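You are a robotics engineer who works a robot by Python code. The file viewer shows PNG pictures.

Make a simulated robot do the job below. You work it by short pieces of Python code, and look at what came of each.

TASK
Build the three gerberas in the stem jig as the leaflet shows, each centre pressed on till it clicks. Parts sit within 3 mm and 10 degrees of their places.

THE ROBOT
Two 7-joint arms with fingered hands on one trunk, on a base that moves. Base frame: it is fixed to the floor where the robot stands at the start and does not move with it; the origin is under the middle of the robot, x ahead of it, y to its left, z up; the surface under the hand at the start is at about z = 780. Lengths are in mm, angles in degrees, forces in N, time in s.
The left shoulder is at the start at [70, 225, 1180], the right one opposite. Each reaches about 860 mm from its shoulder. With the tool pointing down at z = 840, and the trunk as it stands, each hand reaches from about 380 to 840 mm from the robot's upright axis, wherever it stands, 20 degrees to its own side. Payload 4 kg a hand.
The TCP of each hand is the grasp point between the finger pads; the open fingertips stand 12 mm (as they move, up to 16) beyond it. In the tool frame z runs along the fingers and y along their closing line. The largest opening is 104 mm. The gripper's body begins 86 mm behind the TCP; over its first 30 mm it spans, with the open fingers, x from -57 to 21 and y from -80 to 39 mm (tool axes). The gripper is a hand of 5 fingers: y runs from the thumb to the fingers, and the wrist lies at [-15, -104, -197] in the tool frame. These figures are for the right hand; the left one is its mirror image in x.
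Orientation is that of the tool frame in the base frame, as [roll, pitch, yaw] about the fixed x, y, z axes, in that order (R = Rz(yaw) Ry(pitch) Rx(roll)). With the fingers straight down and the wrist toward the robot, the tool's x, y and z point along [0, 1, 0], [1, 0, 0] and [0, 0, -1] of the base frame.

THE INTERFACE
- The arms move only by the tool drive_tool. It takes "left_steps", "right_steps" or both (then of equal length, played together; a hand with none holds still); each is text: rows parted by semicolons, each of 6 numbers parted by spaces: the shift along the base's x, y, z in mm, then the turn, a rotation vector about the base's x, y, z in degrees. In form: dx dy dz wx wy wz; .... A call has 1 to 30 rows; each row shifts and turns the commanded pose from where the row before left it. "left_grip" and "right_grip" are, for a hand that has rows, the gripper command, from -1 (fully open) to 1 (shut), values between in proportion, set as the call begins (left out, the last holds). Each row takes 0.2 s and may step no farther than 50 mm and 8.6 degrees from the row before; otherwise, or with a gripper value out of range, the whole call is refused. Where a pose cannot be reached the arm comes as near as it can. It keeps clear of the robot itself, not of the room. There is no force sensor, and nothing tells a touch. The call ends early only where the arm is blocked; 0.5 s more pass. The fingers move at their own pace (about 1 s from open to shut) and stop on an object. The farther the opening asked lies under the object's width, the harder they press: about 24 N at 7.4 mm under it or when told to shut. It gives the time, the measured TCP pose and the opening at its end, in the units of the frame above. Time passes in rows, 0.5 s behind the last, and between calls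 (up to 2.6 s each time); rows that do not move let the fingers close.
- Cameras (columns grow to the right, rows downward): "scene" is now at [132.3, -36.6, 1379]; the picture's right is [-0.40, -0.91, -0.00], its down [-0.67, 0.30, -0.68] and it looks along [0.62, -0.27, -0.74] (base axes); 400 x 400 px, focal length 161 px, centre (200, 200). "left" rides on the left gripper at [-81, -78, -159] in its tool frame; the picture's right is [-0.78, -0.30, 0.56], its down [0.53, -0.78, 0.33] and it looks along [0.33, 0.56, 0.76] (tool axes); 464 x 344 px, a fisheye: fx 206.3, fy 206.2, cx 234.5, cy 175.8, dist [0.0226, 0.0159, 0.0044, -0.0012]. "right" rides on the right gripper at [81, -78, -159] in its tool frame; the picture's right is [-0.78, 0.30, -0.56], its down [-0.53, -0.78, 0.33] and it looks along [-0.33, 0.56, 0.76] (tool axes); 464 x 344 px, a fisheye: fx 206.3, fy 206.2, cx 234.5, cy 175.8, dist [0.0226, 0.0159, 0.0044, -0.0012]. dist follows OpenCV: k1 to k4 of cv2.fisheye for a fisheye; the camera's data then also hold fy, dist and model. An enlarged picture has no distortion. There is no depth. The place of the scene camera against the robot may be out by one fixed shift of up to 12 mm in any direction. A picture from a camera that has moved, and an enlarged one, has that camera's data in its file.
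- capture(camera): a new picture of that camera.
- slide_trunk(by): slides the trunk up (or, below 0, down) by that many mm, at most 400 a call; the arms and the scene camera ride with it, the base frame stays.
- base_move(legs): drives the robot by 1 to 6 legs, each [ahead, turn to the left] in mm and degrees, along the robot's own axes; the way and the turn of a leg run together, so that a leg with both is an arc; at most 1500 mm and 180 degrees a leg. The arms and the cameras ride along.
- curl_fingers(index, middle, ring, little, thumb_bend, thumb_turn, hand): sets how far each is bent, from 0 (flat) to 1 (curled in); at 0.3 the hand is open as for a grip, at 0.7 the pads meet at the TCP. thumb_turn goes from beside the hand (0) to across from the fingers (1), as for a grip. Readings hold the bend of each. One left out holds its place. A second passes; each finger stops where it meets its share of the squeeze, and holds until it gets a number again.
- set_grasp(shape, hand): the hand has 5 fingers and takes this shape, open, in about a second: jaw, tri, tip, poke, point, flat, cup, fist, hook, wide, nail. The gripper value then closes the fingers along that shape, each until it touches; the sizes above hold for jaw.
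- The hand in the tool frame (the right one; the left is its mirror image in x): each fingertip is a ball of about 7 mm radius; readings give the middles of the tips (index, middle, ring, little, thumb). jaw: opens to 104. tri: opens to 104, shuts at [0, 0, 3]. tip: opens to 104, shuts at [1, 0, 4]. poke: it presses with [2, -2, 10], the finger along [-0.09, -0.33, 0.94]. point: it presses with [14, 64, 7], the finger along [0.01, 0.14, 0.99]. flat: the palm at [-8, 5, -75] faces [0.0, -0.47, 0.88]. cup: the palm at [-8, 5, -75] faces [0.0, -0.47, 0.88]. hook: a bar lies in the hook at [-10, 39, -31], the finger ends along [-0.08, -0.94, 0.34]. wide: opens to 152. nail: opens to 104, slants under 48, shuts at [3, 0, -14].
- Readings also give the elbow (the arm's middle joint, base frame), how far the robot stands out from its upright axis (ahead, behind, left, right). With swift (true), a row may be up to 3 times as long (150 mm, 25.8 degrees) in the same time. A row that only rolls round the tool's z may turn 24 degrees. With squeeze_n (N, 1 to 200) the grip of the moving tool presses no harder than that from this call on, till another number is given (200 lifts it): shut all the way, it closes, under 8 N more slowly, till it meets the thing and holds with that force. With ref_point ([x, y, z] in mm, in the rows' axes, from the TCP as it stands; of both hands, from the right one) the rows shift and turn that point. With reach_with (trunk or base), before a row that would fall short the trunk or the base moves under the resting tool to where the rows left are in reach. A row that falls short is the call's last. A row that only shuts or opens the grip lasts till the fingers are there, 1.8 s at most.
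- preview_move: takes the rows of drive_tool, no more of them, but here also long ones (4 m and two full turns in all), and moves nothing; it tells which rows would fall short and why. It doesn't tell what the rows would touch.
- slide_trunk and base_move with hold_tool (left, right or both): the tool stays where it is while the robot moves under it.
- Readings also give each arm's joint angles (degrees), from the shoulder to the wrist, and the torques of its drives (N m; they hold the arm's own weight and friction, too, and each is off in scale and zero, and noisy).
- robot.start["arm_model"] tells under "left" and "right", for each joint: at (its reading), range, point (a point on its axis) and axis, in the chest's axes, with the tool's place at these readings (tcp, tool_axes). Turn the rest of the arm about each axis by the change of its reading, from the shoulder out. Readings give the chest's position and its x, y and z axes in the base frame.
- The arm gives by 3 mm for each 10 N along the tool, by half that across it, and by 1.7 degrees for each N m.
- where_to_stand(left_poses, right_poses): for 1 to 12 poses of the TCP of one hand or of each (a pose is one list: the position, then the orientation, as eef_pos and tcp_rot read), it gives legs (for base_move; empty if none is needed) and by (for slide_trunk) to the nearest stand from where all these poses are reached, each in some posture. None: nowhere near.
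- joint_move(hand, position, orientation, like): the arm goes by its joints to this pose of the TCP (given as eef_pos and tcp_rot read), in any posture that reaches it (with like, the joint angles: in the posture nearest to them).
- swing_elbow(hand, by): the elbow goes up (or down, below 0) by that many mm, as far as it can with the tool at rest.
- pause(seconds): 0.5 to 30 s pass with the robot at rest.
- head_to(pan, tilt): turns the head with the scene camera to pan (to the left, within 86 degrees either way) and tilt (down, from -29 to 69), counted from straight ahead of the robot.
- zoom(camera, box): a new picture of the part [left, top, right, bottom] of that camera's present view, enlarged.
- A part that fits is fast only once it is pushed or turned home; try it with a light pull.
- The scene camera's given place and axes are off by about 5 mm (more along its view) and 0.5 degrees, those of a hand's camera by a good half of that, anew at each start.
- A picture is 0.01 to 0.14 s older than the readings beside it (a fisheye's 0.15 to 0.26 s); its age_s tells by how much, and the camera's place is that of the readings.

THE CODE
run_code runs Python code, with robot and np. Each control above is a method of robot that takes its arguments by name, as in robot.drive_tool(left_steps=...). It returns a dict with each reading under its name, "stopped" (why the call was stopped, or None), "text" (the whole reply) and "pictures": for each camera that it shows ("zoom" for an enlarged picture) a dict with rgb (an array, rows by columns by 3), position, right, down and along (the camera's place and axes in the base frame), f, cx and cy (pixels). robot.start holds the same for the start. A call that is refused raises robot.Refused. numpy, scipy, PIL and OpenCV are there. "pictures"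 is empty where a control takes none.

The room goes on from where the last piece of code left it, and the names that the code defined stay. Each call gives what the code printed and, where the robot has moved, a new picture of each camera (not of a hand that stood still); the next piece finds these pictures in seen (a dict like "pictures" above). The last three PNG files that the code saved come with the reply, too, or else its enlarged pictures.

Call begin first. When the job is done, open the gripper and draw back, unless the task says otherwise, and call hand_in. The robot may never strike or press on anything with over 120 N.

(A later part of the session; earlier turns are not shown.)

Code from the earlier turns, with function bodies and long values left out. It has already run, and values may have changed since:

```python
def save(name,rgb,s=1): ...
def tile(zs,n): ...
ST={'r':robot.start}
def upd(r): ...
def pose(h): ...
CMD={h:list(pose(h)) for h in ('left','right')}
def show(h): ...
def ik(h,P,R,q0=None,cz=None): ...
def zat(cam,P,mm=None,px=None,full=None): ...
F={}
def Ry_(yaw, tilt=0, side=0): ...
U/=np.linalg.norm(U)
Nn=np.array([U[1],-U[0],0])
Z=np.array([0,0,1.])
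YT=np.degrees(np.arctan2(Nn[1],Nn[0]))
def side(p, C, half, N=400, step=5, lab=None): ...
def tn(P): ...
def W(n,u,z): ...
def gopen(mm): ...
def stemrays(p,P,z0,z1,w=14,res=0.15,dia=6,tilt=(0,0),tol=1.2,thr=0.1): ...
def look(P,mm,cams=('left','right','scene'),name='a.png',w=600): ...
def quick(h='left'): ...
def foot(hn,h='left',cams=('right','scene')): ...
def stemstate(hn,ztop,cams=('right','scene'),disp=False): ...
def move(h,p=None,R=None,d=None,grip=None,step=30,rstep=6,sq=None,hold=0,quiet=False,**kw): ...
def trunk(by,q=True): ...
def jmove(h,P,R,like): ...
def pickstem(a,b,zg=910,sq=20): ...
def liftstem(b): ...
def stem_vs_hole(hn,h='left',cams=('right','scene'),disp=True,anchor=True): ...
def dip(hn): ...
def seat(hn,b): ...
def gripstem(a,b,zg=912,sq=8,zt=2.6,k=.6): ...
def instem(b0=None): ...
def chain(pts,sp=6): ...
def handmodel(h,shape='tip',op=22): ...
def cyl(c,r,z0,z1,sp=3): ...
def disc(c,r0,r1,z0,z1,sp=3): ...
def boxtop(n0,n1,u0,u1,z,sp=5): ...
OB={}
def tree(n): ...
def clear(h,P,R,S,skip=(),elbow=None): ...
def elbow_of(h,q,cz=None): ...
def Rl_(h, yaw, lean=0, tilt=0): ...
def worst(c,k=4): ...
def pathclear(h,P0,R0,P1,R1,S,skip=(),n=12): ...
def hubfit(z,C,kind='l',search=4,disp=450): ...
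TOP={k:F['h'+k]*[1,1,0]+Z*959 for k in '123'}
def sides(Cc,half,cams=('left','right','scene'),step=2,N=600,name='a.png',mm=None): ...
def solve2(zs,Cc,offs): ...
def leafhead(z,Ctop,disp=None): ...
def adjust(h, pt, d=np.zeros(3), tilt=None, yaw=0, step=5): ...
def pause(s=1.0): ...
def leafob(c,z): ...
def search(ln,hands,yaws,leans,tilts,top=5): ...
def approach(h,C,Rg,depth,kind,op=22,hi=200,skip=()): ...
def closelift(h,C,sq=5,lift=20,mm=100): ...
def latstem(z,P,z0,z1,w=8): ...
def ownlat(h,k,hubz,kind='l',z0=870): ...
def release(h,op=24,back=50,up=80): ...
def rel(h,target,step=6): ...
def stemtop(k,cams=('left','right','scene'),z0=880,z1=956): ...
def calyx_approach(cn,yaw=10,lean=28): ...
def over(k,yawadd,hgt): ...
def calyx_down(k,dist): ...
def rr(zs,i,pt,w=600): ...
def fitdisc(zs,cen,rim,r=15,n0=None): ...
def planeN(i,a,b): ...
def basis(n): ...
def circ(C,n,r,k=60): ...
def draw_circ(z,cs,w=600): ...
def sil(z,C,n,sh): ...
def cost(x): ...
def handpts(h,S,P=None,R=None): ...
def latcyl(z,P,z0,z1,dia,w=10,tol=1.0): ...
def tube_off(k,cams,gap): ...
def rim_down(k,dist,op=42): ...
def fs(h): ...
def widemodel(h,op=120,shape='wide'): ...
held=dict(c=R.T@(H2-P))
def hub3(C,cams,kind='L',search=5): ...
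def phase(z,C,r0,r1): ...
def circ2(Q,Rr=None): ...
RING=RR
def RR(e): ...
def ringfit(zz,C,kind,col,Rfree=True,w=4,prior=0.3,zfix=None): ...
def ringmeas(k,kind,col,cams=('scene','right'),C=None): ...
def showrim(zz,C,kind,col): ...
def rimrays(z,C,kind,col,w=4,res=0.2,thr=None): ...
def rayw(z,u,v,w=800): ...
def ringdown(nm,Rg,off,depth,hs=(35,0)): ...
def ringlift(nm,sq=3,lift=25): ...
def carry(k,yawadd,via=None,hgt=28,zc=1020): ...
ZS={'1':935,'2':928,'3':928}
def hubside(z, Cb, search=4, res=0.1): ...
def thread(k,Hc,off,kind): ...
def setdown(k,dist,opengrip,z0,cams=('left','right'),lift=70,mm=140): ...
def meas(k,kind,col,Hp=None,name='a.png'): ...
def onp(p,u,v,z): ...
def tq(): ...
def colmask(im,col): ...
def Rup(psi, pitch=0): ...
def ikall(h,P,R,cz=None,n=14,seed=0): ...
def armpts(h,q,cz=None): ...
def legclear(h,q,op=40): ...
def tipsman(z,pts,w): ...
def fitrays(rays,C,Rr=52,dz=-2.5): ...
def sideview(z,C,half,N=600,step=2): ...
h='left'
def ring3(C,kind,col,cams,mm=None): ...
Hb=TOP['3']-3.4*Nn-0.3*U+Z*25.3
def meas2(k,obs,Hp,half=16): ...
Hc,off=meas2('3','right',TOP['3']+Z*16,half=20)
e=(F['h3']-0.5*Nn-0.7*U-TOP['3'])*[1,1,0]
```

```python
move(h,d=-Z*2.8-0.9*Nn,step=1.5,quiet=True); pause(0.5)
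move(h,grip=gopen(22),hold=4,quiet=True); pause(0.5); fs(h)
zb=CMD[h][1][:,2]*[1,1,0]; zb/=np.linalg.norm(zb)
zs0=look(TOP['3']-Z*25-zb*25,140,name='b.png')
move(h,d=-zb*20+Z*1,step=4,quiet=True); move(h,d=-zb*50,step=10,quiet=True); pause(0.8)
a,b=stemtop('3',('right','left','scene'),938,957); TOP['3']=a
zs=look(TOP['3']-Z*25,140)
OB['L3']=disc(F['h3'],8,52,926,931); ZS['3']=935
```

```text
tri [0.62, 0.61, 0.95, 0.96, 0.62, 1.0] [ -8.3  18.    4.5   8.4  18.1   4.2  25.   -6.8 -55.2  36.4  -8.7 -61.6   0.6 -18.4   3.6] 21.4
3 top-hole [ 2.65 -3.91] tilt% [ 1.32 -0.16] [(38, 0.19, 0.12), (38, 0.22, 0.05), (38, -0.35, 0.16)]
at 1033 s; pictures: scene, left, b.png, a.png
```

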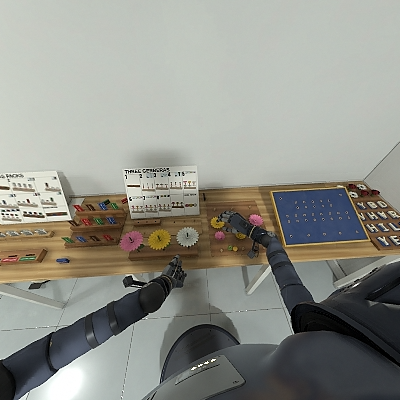

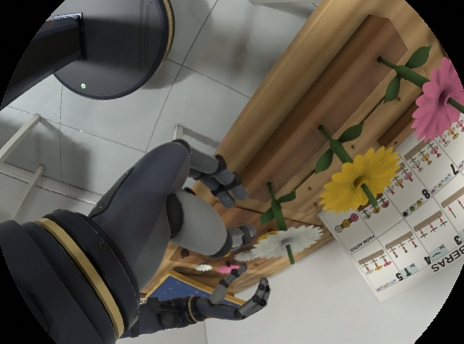

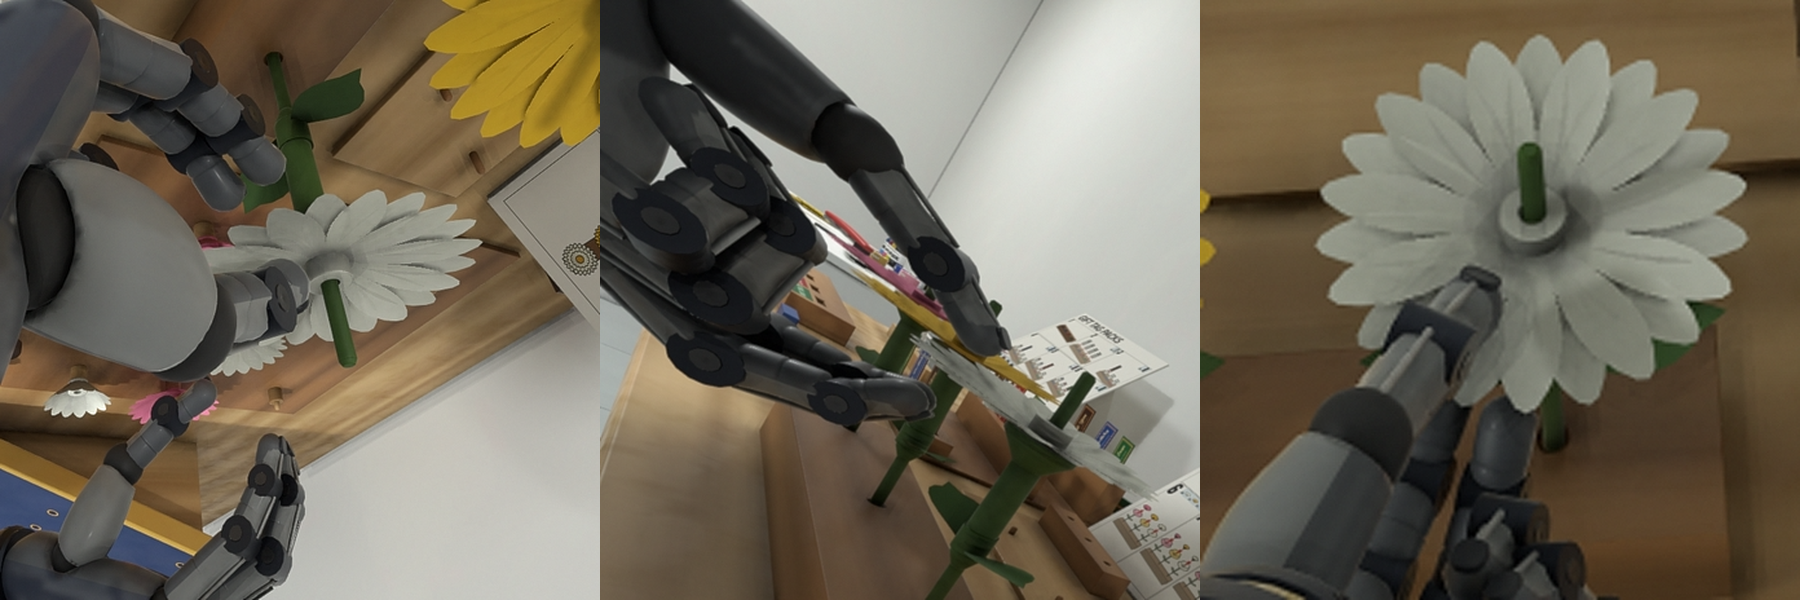

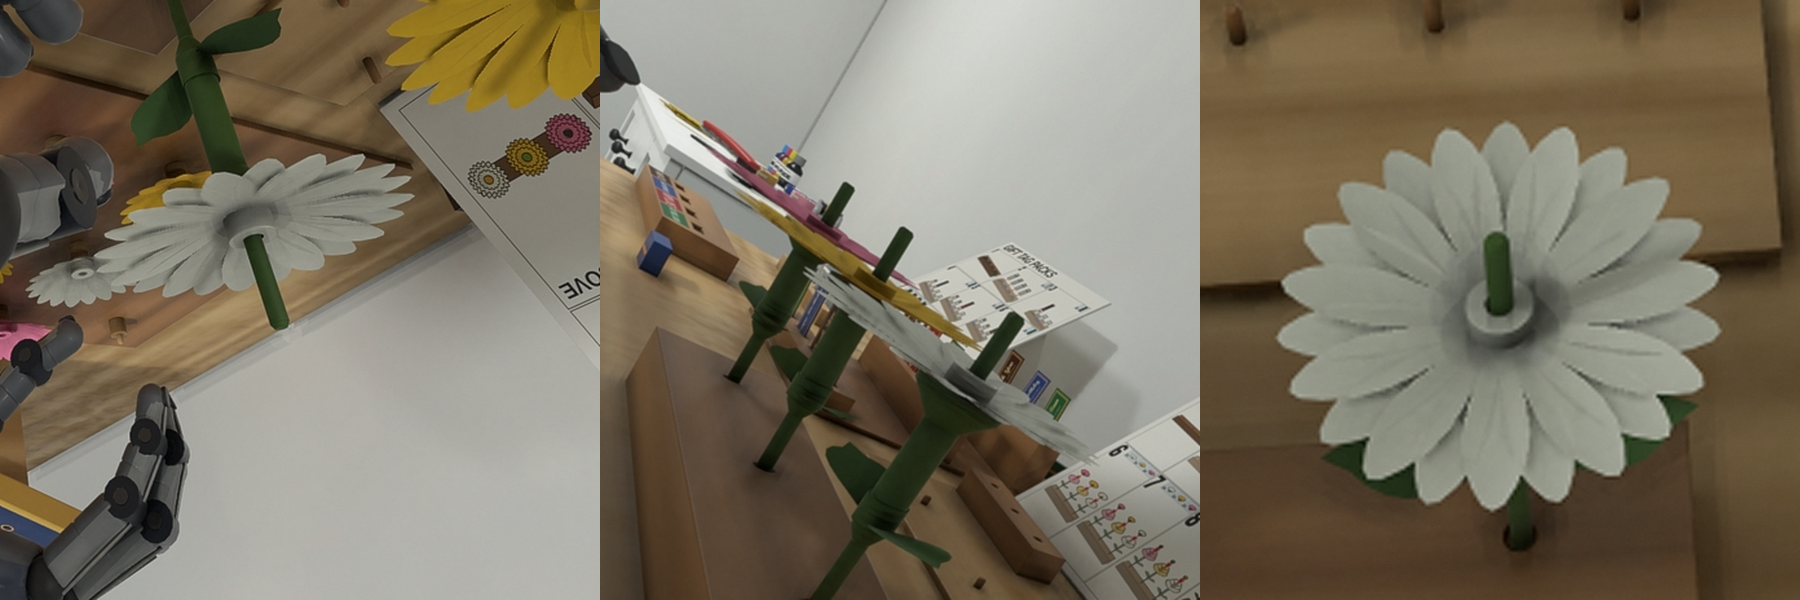

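```python
move('left',W(370,200,1040),Rup(-60),step=20,rstep=4)
move('right',W(600,-150,1000),Ry_(YT+45,30),step=20,rstep=4); move('right',W(640,-200,1080),Ry_(YT+35,0),step=20,rstep=4)
trunk(-130); print(ST['r']['chest position']); show('left'); show('right')
def obspose(k,dn=-140,du=205,zc=958,psi=-65):
    R=Rup(YT+psi); cam=F['h'+k]*[1,1,0]+dn*Nn+du*U+Z*zc; return cam-R@[-81,-78,-159],R
for k in '123':
  for psi in (-65,-80):
    P,R=obspose(k,psi=psi); q,e,m=ik('left',P,R); d=R.T@(TOP[k]-(P+R@[-81,-78,-159])); d/=np.linalg.norm(d)
    print(k,psi,tn(P),q,e,m,'img',np.round([np.degrees(np.arctan2(d@[-0.78,-0.30,0.56],d@[0.33,0.56,0.76])),np.degrees(np.arctan2(d@[0.53,-0.78,0.33],d@[0.33,0.56,0.76]))]),worst(clear('left',P,R,handmodel('left','tri',22),elbow=elbow_of('left',q))))
```

```text
left t 1035.0 pos [ 416.2   61.5 1040. ] err [-0.03  1.1   0.  ] rerr [0.12 0.19 0.2 ] open 21.4 q [  50.   59.  -97.  124.   15.  -21. -140.]
right t 1036.4 pos [ 511.6 -348.  1000. ] err [-0.09 -0.62  0.  ] rerr [-0.17  0.14 -0.16] open 37.0 q [-10.  31.  13. 100.  77. -41. -50.]
right t 1038.4 pos [ 532.9 -408.8 1079.9] err [ 0.87 -0.7  -0.1 ] rerr [-0.24 -0.27 -0.06] open 37.0 q [ 14.  47.   2. 100.  54. -75.  -8.]
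[0.4, -0.1, 1256.4]
left t 1041.1 pos [416.4  62.4 909.6] err [ 0.17  2.   -0.4 ] rerr [0.12 0.19 0.3 ] open 21.4 q [  49.   59.  -95.  124.   16.  -21. -142.]
right t 1041.1 pos [ 532.8 -409.5  948.6] err [ 0.77 -1.4  -1.4 ] rerr [-0.24 -0.27 -0.06] open 37.0 q [ 14.  47.   2. 100.  54. -75.  -8.]
1 -65 [378.45 333.28 880.  ] [ 29.  58. -55.  90. -62.  53. -87.] 0.0 54 img [44. 19.] [('table', 48.8), ('L1', 93.3), ('jig', 107.0), ('leaf1', 117.0)]
1 -80 [332.51 340.97 880.  ] [  35.   59.  -62.   85.  -56.   66. -101.] 0.0 49 img [56.  9.] [('table', 48.8), ('L1', 138.6), ('jig', 150.3), ('legs', 153.8)]
2 -65 [378.41 207.87 880.  ] [ 30.  52. -64. 104. -81.  40. -65.] 0.0 40 img [44. 19.] [('table', 48.8), ('L2', 93.3), ('L1', 97.7), ('jig', 107.1)]
2 -80 [332.47 215.55 880.  ] [ 31.  54. -64. 101. -71.  53. -82.] 0.0 43 img [56.  9.] [('table', 48.8), ('L1', 95.8), ('cal1', 133.3), ('stem1', 138.4)]
3 -65 [378.45  82.7  880.  ] [  76.   33. -127.  110.  -16.   -6. -102.] 0.0 20 img [44. 19.] [('table', 48.8), ('L1', 78.1), ('L3', 93.3), ('L2', 97.8)]
3 -80 [332.51  90.39 880.  ] [ 32.  42. -72. 109. -92.  44. -59.] 0.0 35 img [56.  9.] [('table', 48.8), ('L1', 76.1), ('L2', 95.9), ('cal1', 113.4)]
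at 1041 s; pictures: scene, right, left
```

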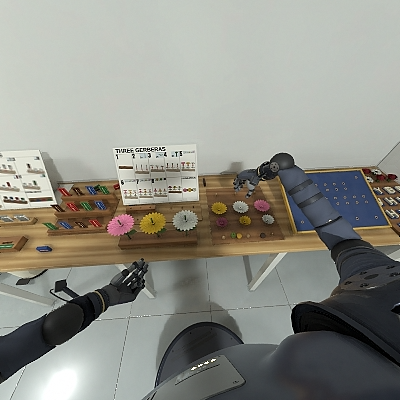

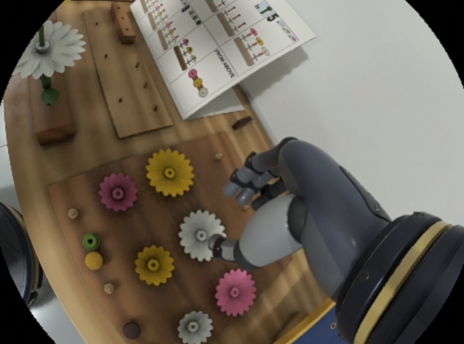

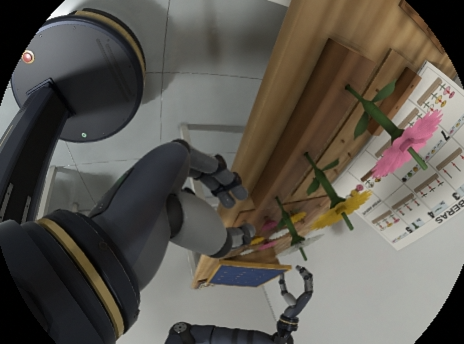

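```python
P,R=obspose('1',psi=-58); move('left',P,R,step=20,rstep=4); pause(0.6)
for nm in ('My','Mw','Mp'): OB[nm]=disc(F[nm],8,40,801,814)
for nm in ('Sp','Sy','Sw'): OB[nm]=disc(F[nm],8,27,801,818)
OB['pegs']=[p for n_ in (789.5,515) for u_ in (-112.5,-224.5,-336.4) for p in cyl(W(n_,u_,0),7,787,807,3)]
OB['centres']=[p for u_ in (-163,-190,-300) for p in cyl(W(515,u_,0),12,787,809,3)]
h='right'
r=upd(robot.set_grasp(shape='tri',hand=h)); move(h,grip=gopen(96),hold=3,quiet=True); pause(0.5); fs(h)
for nm,op in (('Mp',96),('My',96),('Mw',96),('Sp',70),('Sy',70),('Sw',70)):
  for yaw in (23,43):
    Rg=Rl_('right',yaw,0,2); Pg=F[nm]+Z*(RING[nm[0]][1]-2)-Rg@[0,0,3.4]
    q=ik(h,Pg,Rg,q0=[40,40,-30,70,60,-60,0]); print(nm,yaw,q,worst(clear(h,Pg,Rg,widemodel(h,op,'tri'),skip=(nm,),elbow=elbow_of(h,q[0]))))
zs=sides(TOP['1']-Z*15,30,cams=('left','scene'),step=2)
```

```text
left t 1043.2 pos [490.6 176.4 879.4] err [-0.1   0.73 -0.6 ] rerr [-0.   -0.   -0.06] open 21.4 q [  83.   54. -134.   90.    4.   29. -127.]
tri [0.33, 0.33, 0.95, 0.96, 0.35, 0.98] [  9.5  55.    3.7  -8.9  54.9   3.7 -25.8  -7.1 -54.8 -35.6  -8.1 -62.4   1.  -56.2   2.1] 94.5
Mp 23 (array([  6.,  54.,  -6.,  71.,  69., -43., -21.]), 0.0, 69) [('Sw', 8.5), ('table', 18.5), ('board', 39.1), ('Mw', 48.3)]
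Mp 43 (array([ 14.,  50.,  -2.,  60.,  81., -57., -56.]), 0.0, 58) [('table', 18.5), ('Sw', 26.9), ('Mw', 29.4), ('board', 39.0)]
My 23 (array([ 31.,  49., -47.,  84.,  38., -44.,  30.]), 0.0, 60) [('Sp', 8.0), ('table', 18.4), ('pegs', 49.0), ('Mw', 50.7)]
My 43 (array([ 30.,  48., -41.,  77.,  62., -42., -11.]), 0.0, 67) [('table', 18.4), ('Sp', 26.3), ('Mw', 36.2), ('Sy', 50.4)]
Mw 23 (array([ 23.,  60., -40.,  82.,  54., -35.,  14.]), 0.0, 62) [('Sy', 8.2), ('table', 18.5), ('My', 48.3), ('pegs', 49.1)]
Mw 43 (array([ 18.,  50., -19.,  73.,  74., -48., -34.]), 0.0, 67) [('table', 18.5), ('Sy', 26.6), ('My', 29.4), ('Mp', 36.2)]
Sp 23 (array([ 21.,  58., -48., 104.,  26., -48.,  48.]), 0.0, 40) [('My', 2.0), ('pegs', 22.4), ('table', 22.6), ('centres', 26.9)]
Sp 43 (array([ 21.,  59., -46.,  99.,  50., -38.,  13.]), 0.0, 45) [('My', 10.5), ('table', 22.6), ('centres', 25.7), ('pegs', 35.1)]
Sy 23 (array([ 14.,  74., -47., 102.,  35., -30.,  46.]), 0.0, 42) [('Mw', 2.3), ('pegs', 22.1), ('table', 22.8), ('centres', 40.4)]
Sy 43 (array([ 12.,  73., -42.,  95.,  76., -25., -10.]), 0.0, 49) [('Mw', 10.8), ('table', 22.8), ('pegs', 34.8), ('centres', 41.0)]
Sw 23 (array([ 12.,  85., -53.,  92.,  61., -10.,  24.]), 0.0, 52) [('Mp', 2.5), ('pegs', 21.9), ('table', 22.9), ('centres', 41.8)]
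Sw 43 (array([-12.,  47.,  18.,  84.,  76., -58., -48.]), 0.0, 54) [('Mp', 11.1), ('table', 22.9), ('pegs', 34.6), ('Sy', 45.8)]
left ex [-0.83 -0.56] elev 4 dist 253
scene ex [ 0.62 -0.79] elev 47 dist 702
at 1046 s; pictures: scene, right, left, a.png
```

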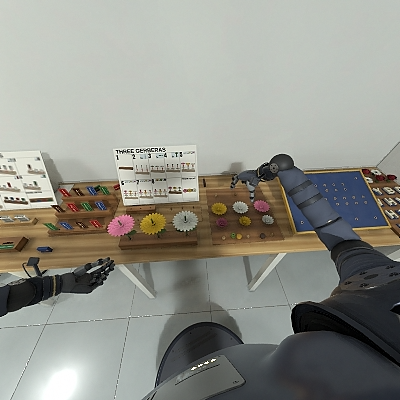

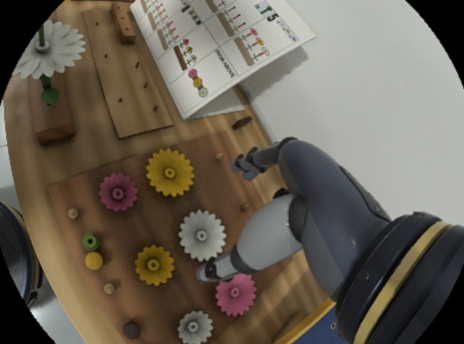

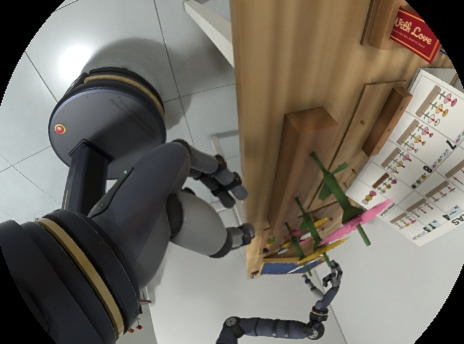

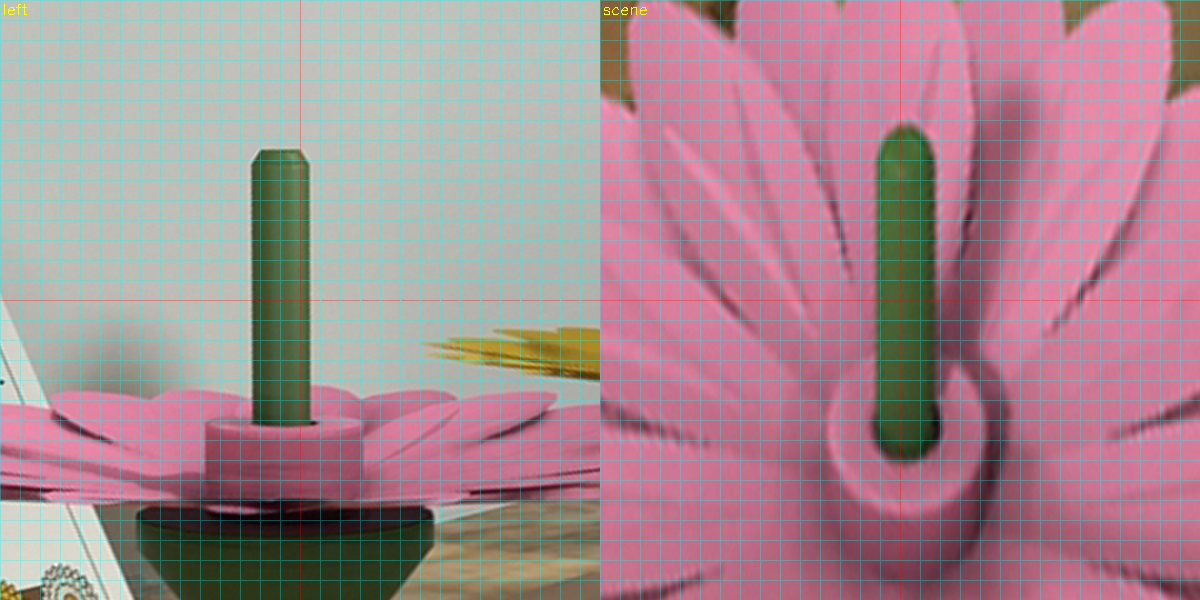

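```python
Rg=Rl_('right',43,0,2)
move(h,F['Mp']+Z*110,Rg,step=20,rstep=4)
zs=ringdown('Mp',Rg,[0,0,3.4],-4.6,hs=(30,0))
```

```text
right t 1048.4 pos [ 518.2 -549.4  917. ] err [ 0.89 -1.16 -0.83] rerr [-0.13  0.05 -0.06] open 94.5 q [ 14.  52.  10.  73.  74. -71. -45.]
hub in own cam [-1.65  0.3   0.  ] 0.31
corr [-1.53 -0.23  1.13]
corr [-1.04  0.48 -0.27]
miss [-0.42  0.26  0.37]
[8.35 8.27 2.91 7.39 0.46 0.51 0.07] [ 516.9 -547.9  816.2] [  9.5  55.    3.7   1.  -56.2   2.1]
at 1054 s; pictures: scene, right, a.png
```

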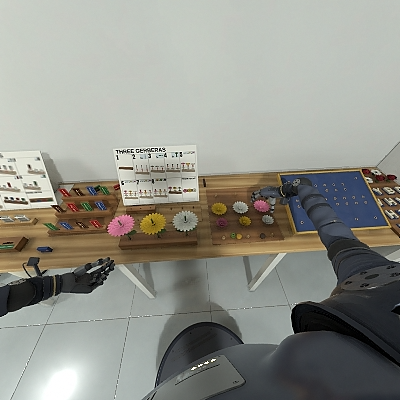

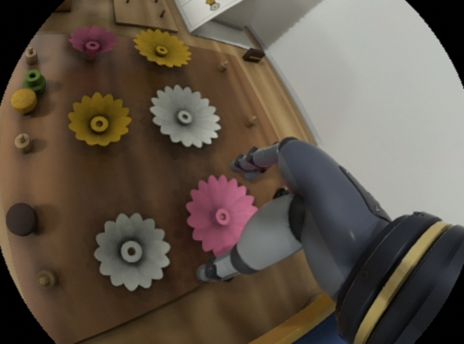

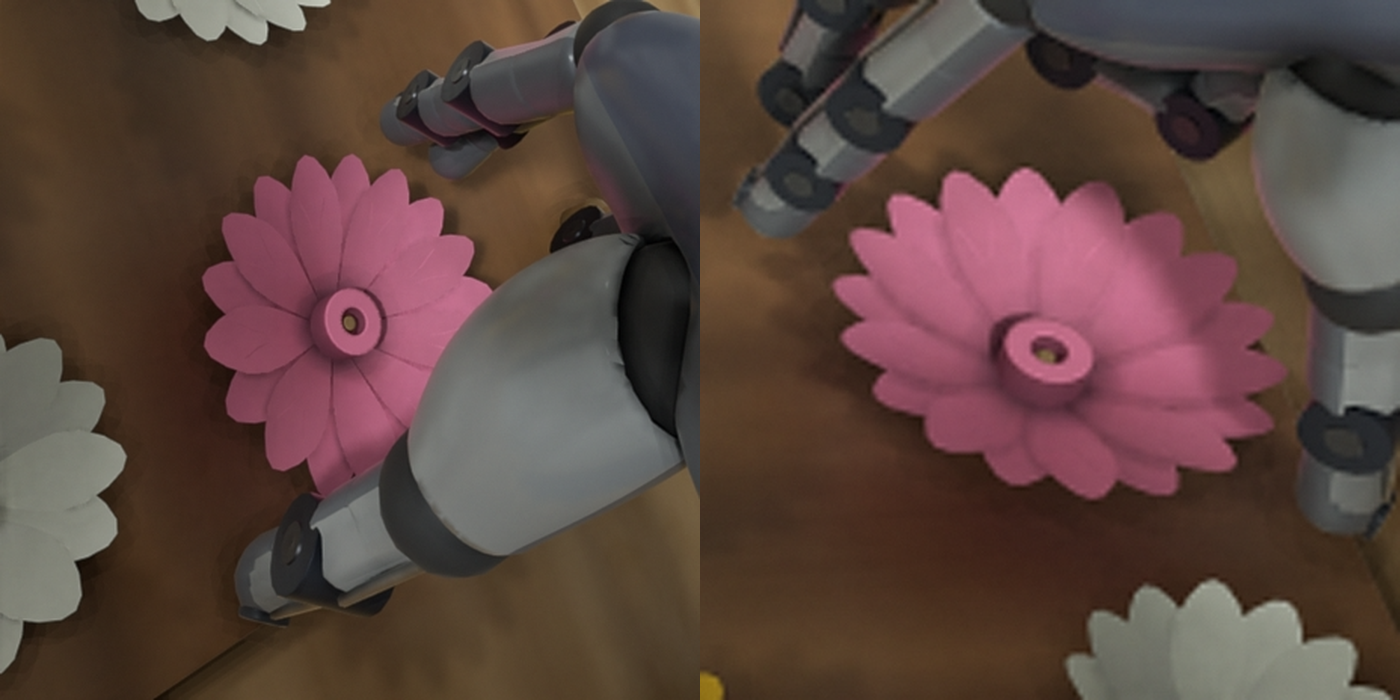

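```python
def inhand(kind,col,C=None,cams=('right','scene')):
    P,R=pose(h)
    if C is None: C=P+R@held['c']
    zz={c:zat(c,C,mm=RING[kind][0]*2.7) for c in cams}
    import io,contextlib
    with contextlib.redirect_stdout(io.StringIO()) as so: Hc,tl=ringfit(zz,C,kind,col)
    tp=np.array(ST['r'][h+'_fingertips'])[[0,1,4]]
    print('t',ST['r']['t'],'c',np.round(R.T@(Hc-P),1),'tilt%',tn(tl)[:2]*100,'tips y',tp[:,1],'open',ST['r'][h+'_opening'],so.getvalue().split(']')[-1].strip(),so.getvalue().split()[2])
    return Hc,tl,zz
move(h,grip=1,sq=3,hold=6,quiet=True); pause(0.5)
P,R=pose(h); held.clear(); held.update(c=R.T@(F['Mp']-P)); print(held)
inhand('M','p')
move(h,d=Z*6,step=3,quiet=True); pause(0.5)
for i in range(5):
    Hc,tl,zz=inhand('M','p')
    if i<4: pause(4)
showrim(zz,Hc,'M','p')
```

```text
{'c': array([-0.41, -0.12,  8.37])}
t 1056.5 c [-0.3 -1.3  7.7] tilt% [1.32 0.75] tips y [ 45.6  44.  -45.1] open 75.6 dR 0.96 rms 1.00 33
t 1057.8 c [-1.4  2.8  9.3] tilt% [-0.13 -1.62] tips y [ 45.3  44.  -45.7] open 77.2 dR 0.99 rms 0.48 32
t 1061.8 c [-1.7  2.8  9. ] tilt% [ 0.89 -2.37] tips y [ 45.4  44.  -45.5] open 75.8 dR 0.93 rms 0.44 32
t 1065.8 c [-1.2  2.7  9.3] tilt% [ 1.9  -4.28] tips y [ 46.3  44.  -45.1] open 77.8 dR 1.12 rms 0.46 31
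t 1069.8 c [-1.1  2.8  9. ] tilt% [ 2.03 -4.52] tips y [ 46.3  44.  -45.4] open 76.0 dR 0.76 rms 0.46 30
t 1073.8 c [-1.2  2.7  9.1] tilt% [ 1.96 -5.03] tips y [ 46.3  44.  -45.4] open 77.0 dR 0.88 rms 0.57 30
at 1074 s; pictures: scene, right, a.png
```

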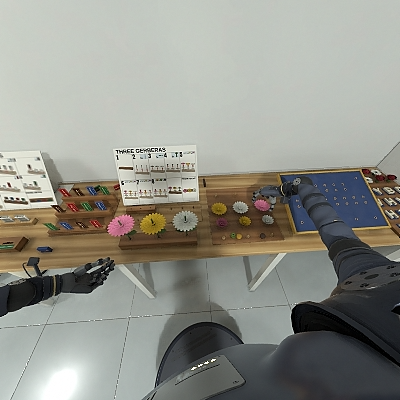

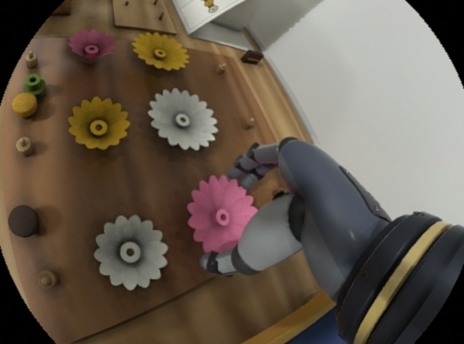

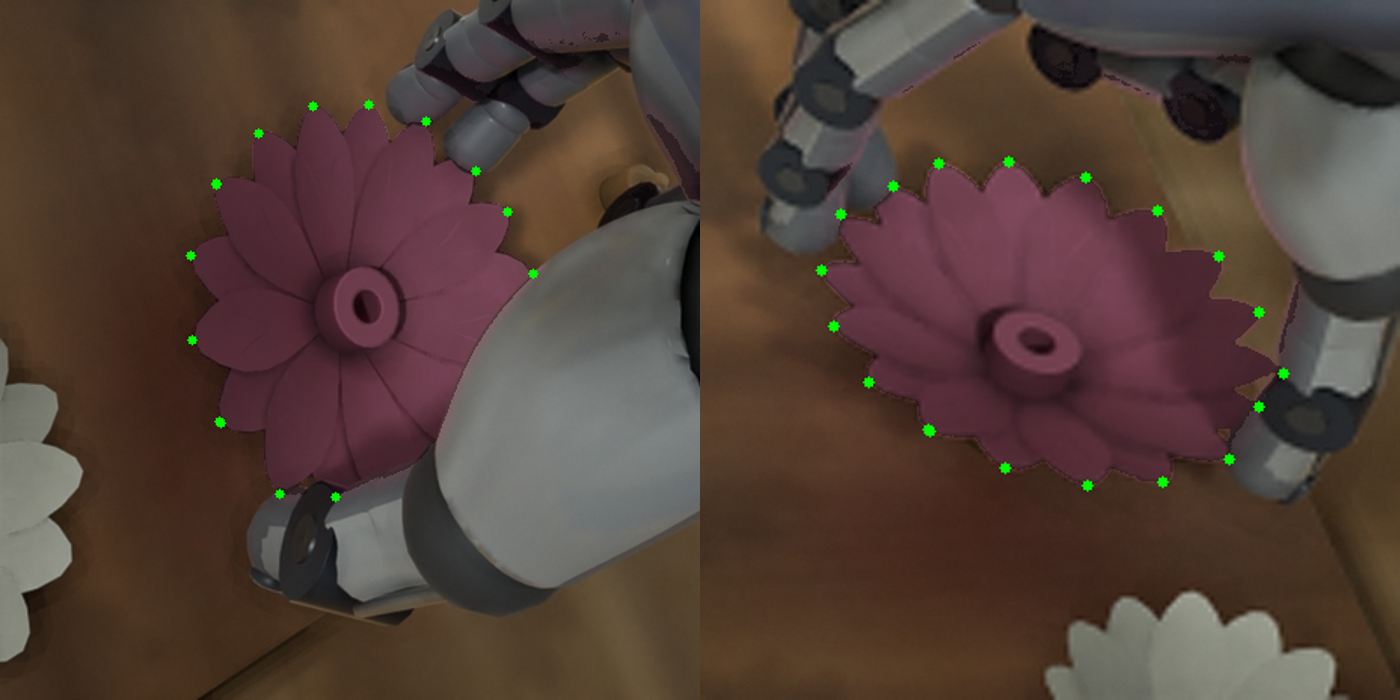

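```python
move(h,d=-Z*6,step=3,quiet=True); move(h,grip=gopen(90),hold=3,quiet=True); pause(0.5)
move(h,grip=gopen(75),sq=6,hold=5,quiet=True); pause(0.5)
inhand('M','p')
move(h,d=Z*6,step=3,quiet=True); pause(0.5)
for i in range(5):
    Hc,tl,zz=inhand('M','p')
    if i<4: pause(4)
showrim(zz,Hc,'M','p')
```

```text
t 1079.3 c [-0.6 -0.6  8. ] tilt% [-1.01 -0.74] tips y [ 44.4  45.  -45.8] open 76.0 dR 0.93 rms 0.78 29
t 1080.7 c [-0.5 -2.   6.9] tilt% [-0.5  -0.81] tips y [ 44.2  44.4 -48.4] open 76.1 dR 0.59 rms 0.90 34
t 1084.7 c [-0.4 -2.4  6.3] tilt% [-1.82 -0.66] tips y [ 42.7  43.1 -48.4] open 72.4 dR 0.48 rms 0.68 29
t 1088.7 c [-0.5 -2.5  6.4] tilt% [-1.68 -1.07] tips y [ 42.7  43.1 -48.4] open 72.4 dR 0.63 rms 0.63 30
t 1092.7 c [-0.4 -2.6  6.2] tilt% [-2.1  -0.75] tips y [ 42.7  43.1 -48.4] open 72.4 dR 0.49 rms 0.66 30
t 1096.7 c [-0.6 -2.6  6.5] tilt% [-1.82 -0.83] tips y [ 42.7  43.1 -48.4] open 72.4 dR 0.55 rms 0.66 32
at 1097 s; pictures: scene, right, left, a.png
```

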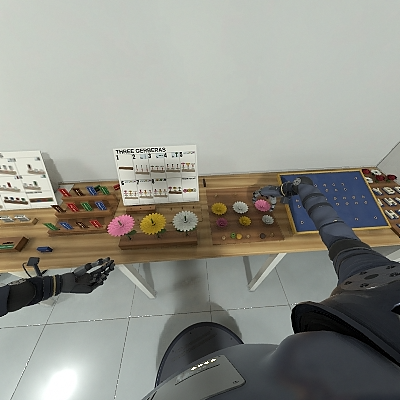

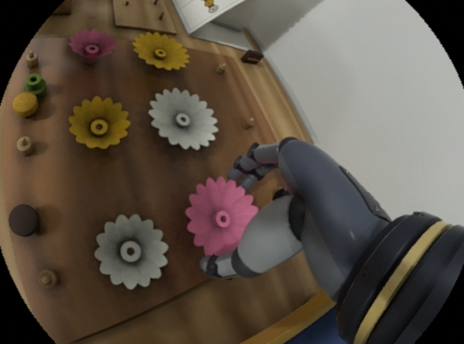

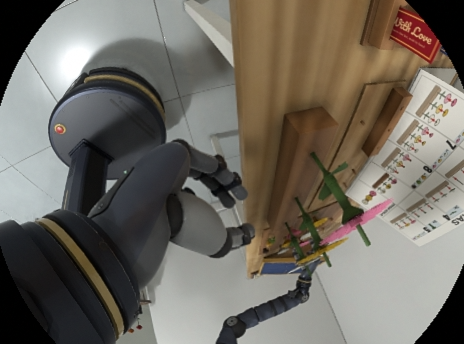

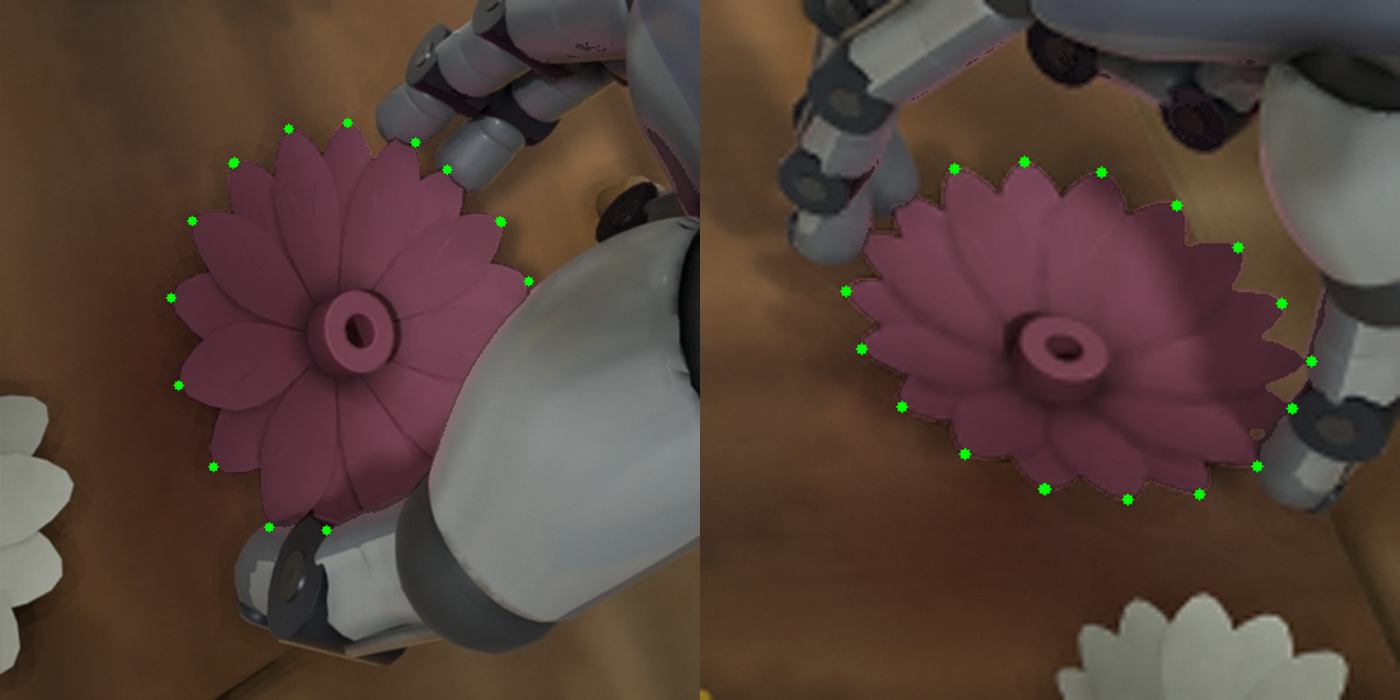

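```python
RING['M']=(40.7,6.2,18)
move(h,d=Z*25,step=5,quiet=True); pause(3); Hc,tl,zz=inhand('M','p')
P,R=pose(h); held['c']=R.T@(Hc-P); OB.pop('Mp',None)
if np.linalg.norm(tl)<0.05:
    carry('1',0,hgt=22,zc=1015)
    Hc,tl,off=meas('1','M','p')
```

```text
t 1101.0 c [-1.7 -1.4  7.1] tilt% [-0.72 -2.69] tips y [ 42.7  43.1 -48.6] open 72.3 dR 0.18 rms 0.85 30
1 top-hole [ 1.3  -0.21] tilt% [ 0.66 -0.03] [(42, -0.0, 0.02), (2, -0.0, 0.0)]
right miss [0.91 0.73 0.67]
right t 1113.7 pos [600.8 109.  988.8] err [ 0.22  1.34 -0.66] rerr [-0.26  0.11 -0.06] open 72.3 q [ 58.  -0. -60.  79.  26. -78.  39.]
tri [0.42, 0.42, 0.96, 0.97, 0.41, 0.99] [  7.9  42.7   3.1  -9.4  43.1   4.  -25.1  -6.8 -56.1 -35.2  -8.  -61.7   0.3 -48.6   3.3] 72.3
ringfit n 8 d [-2.29 -0.09  0.  ] tilt% [ 0.46 -3.22] dR 0.27 rms 0.14
ringfit n 5 d [-3.44  0.63  0.  ] tilt% [-2.45  0.3 ] dR -0.02 rms 0.41
left: hub -1.05 stem 0.10 gap 12.3 tilt -2.5 | fit tilt along ex 1.6 | scene lat -1.37 (hub -1.60 sc 0.07) | own [-2.44  1.46] -> hub bottom off [0.14 1.85] tilt% [-1.   -1.46]
at 1114 s; pictures: scene, right, left, a.png, b.png
```

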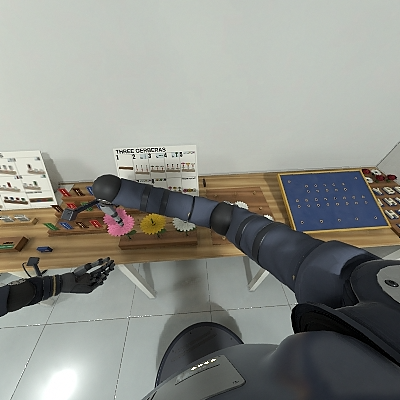

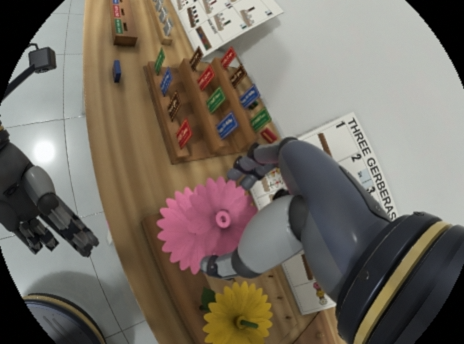

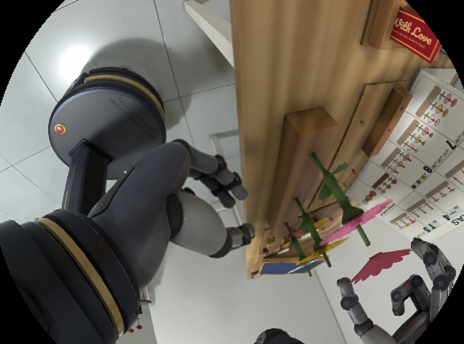

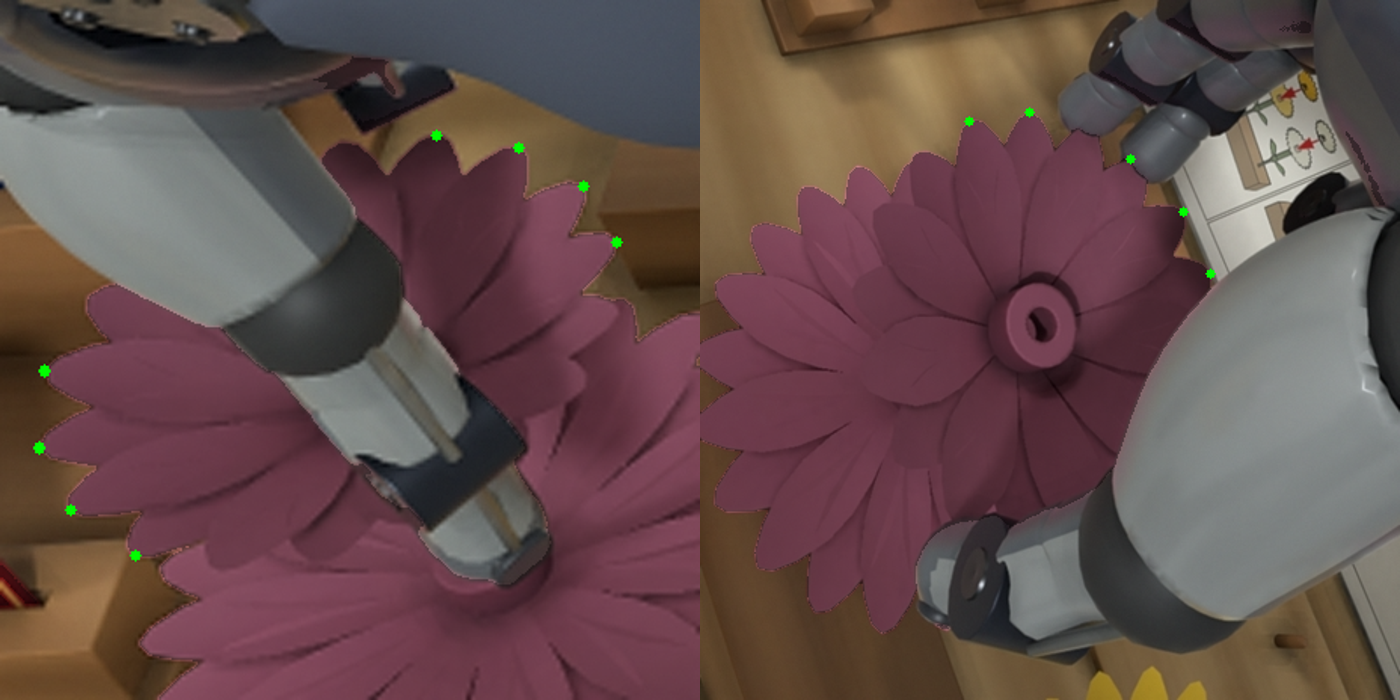

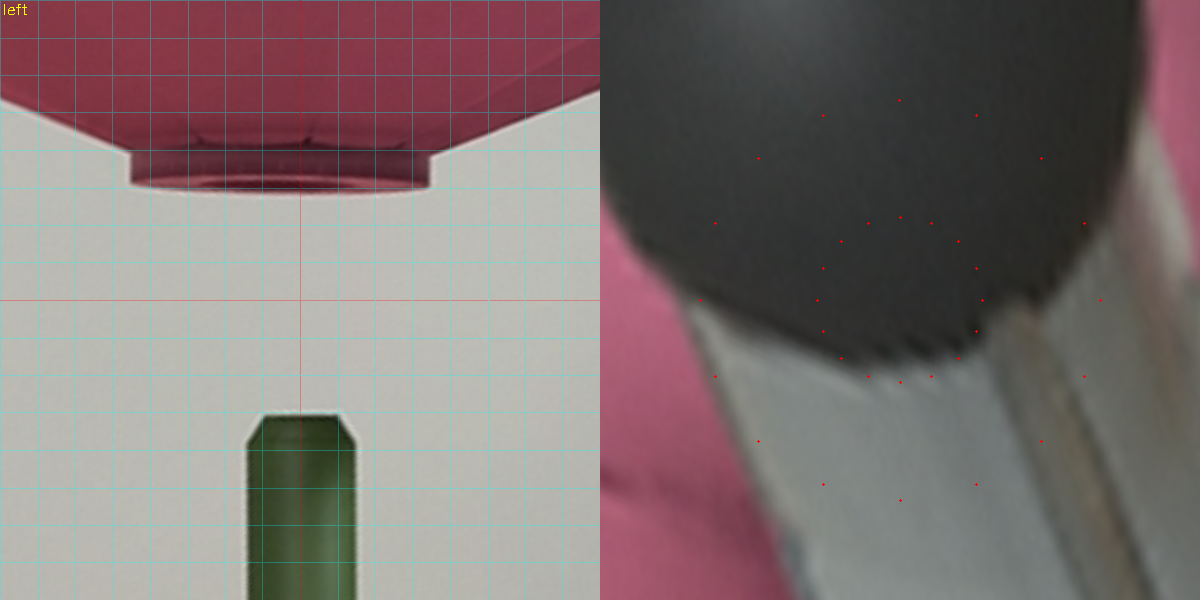

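```python
def aim_thread(k,kind,col,Hc,tl,off,tiltfix=True):
    adjust(h,Hc-9*tl-9*Z,d=-off-Z*(Hc[2]-9-964),tilt=tl if tiltfix and np.linalg.norm(tl)>0.025 else None)
    Hc,tl,off=meas(k,kind,col,TOP[k]+Z*14)
    if np.linalg.norm(off)<1.6:
        tq(); move(h,d=-off*0.7-Z*(Hc[2]-970.5),step=2,quiet=True); move(h,d=-Z*9,step=2,quiet=True); pause(0.6); tq(); fs(h)
        zs=look(TOP[k],RING[kind][0]*2.8,name='b.png'); zs=sides(TOP[k]-Z*10,24,cams=('left',),step=2,N=600,name='c.png')
    return Hc,tl,off
Hc,tl,off=aim_thread('1','M','p',Hc,tl,off,False)
```

```text
ringfit n 8 d [-1.55 -0.91  0.  ] tilt% [ 1.46 -1.97] dR 0.23 rms 0.15
ringfit n 7 d [-0.62 -0.55  0.  ] tilt% [0.65 1.9 ] dR -0.03 rms 0.34
left: hub 0.25 stem 0.03 gap 4.8 tilt 0.0 | fit tilt along ex -0.9 | scene lat -0.30 (hub -0.09 sc 0.07) | own [-0.71 -0.55] -> hub bottom off [-0.35  0.11] tilt% [ 1.05 -0.03]
[14.6  -3.12  3.67  6.59 -0.34  0.66  0.11] [600.7 107.2 981.5] [  7.9  42.7   3.1   0.3 -48.6   3.3]
[14.53 -2.62  3.81  6.8  -0.33  0.68  0.05] [600.1 107.5 970.2] [  7.9  42.7   3.1   0.3 -48.6   3.3]
tri [0.42, 0.42, 0.96, 0.97, 0.41, 0.99] [  7.9  42.7   3.1  -9.4  43.1   4.  -25.1  -6.8 -56.1 -35.2  -8.  -61.7   0.3 -48.6   3.3] 72.3
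left ex [-0.83 -0.56] elev 2 dist 253
at 1118 s; pictures: scene, right, a.png, b.png, c.png
```

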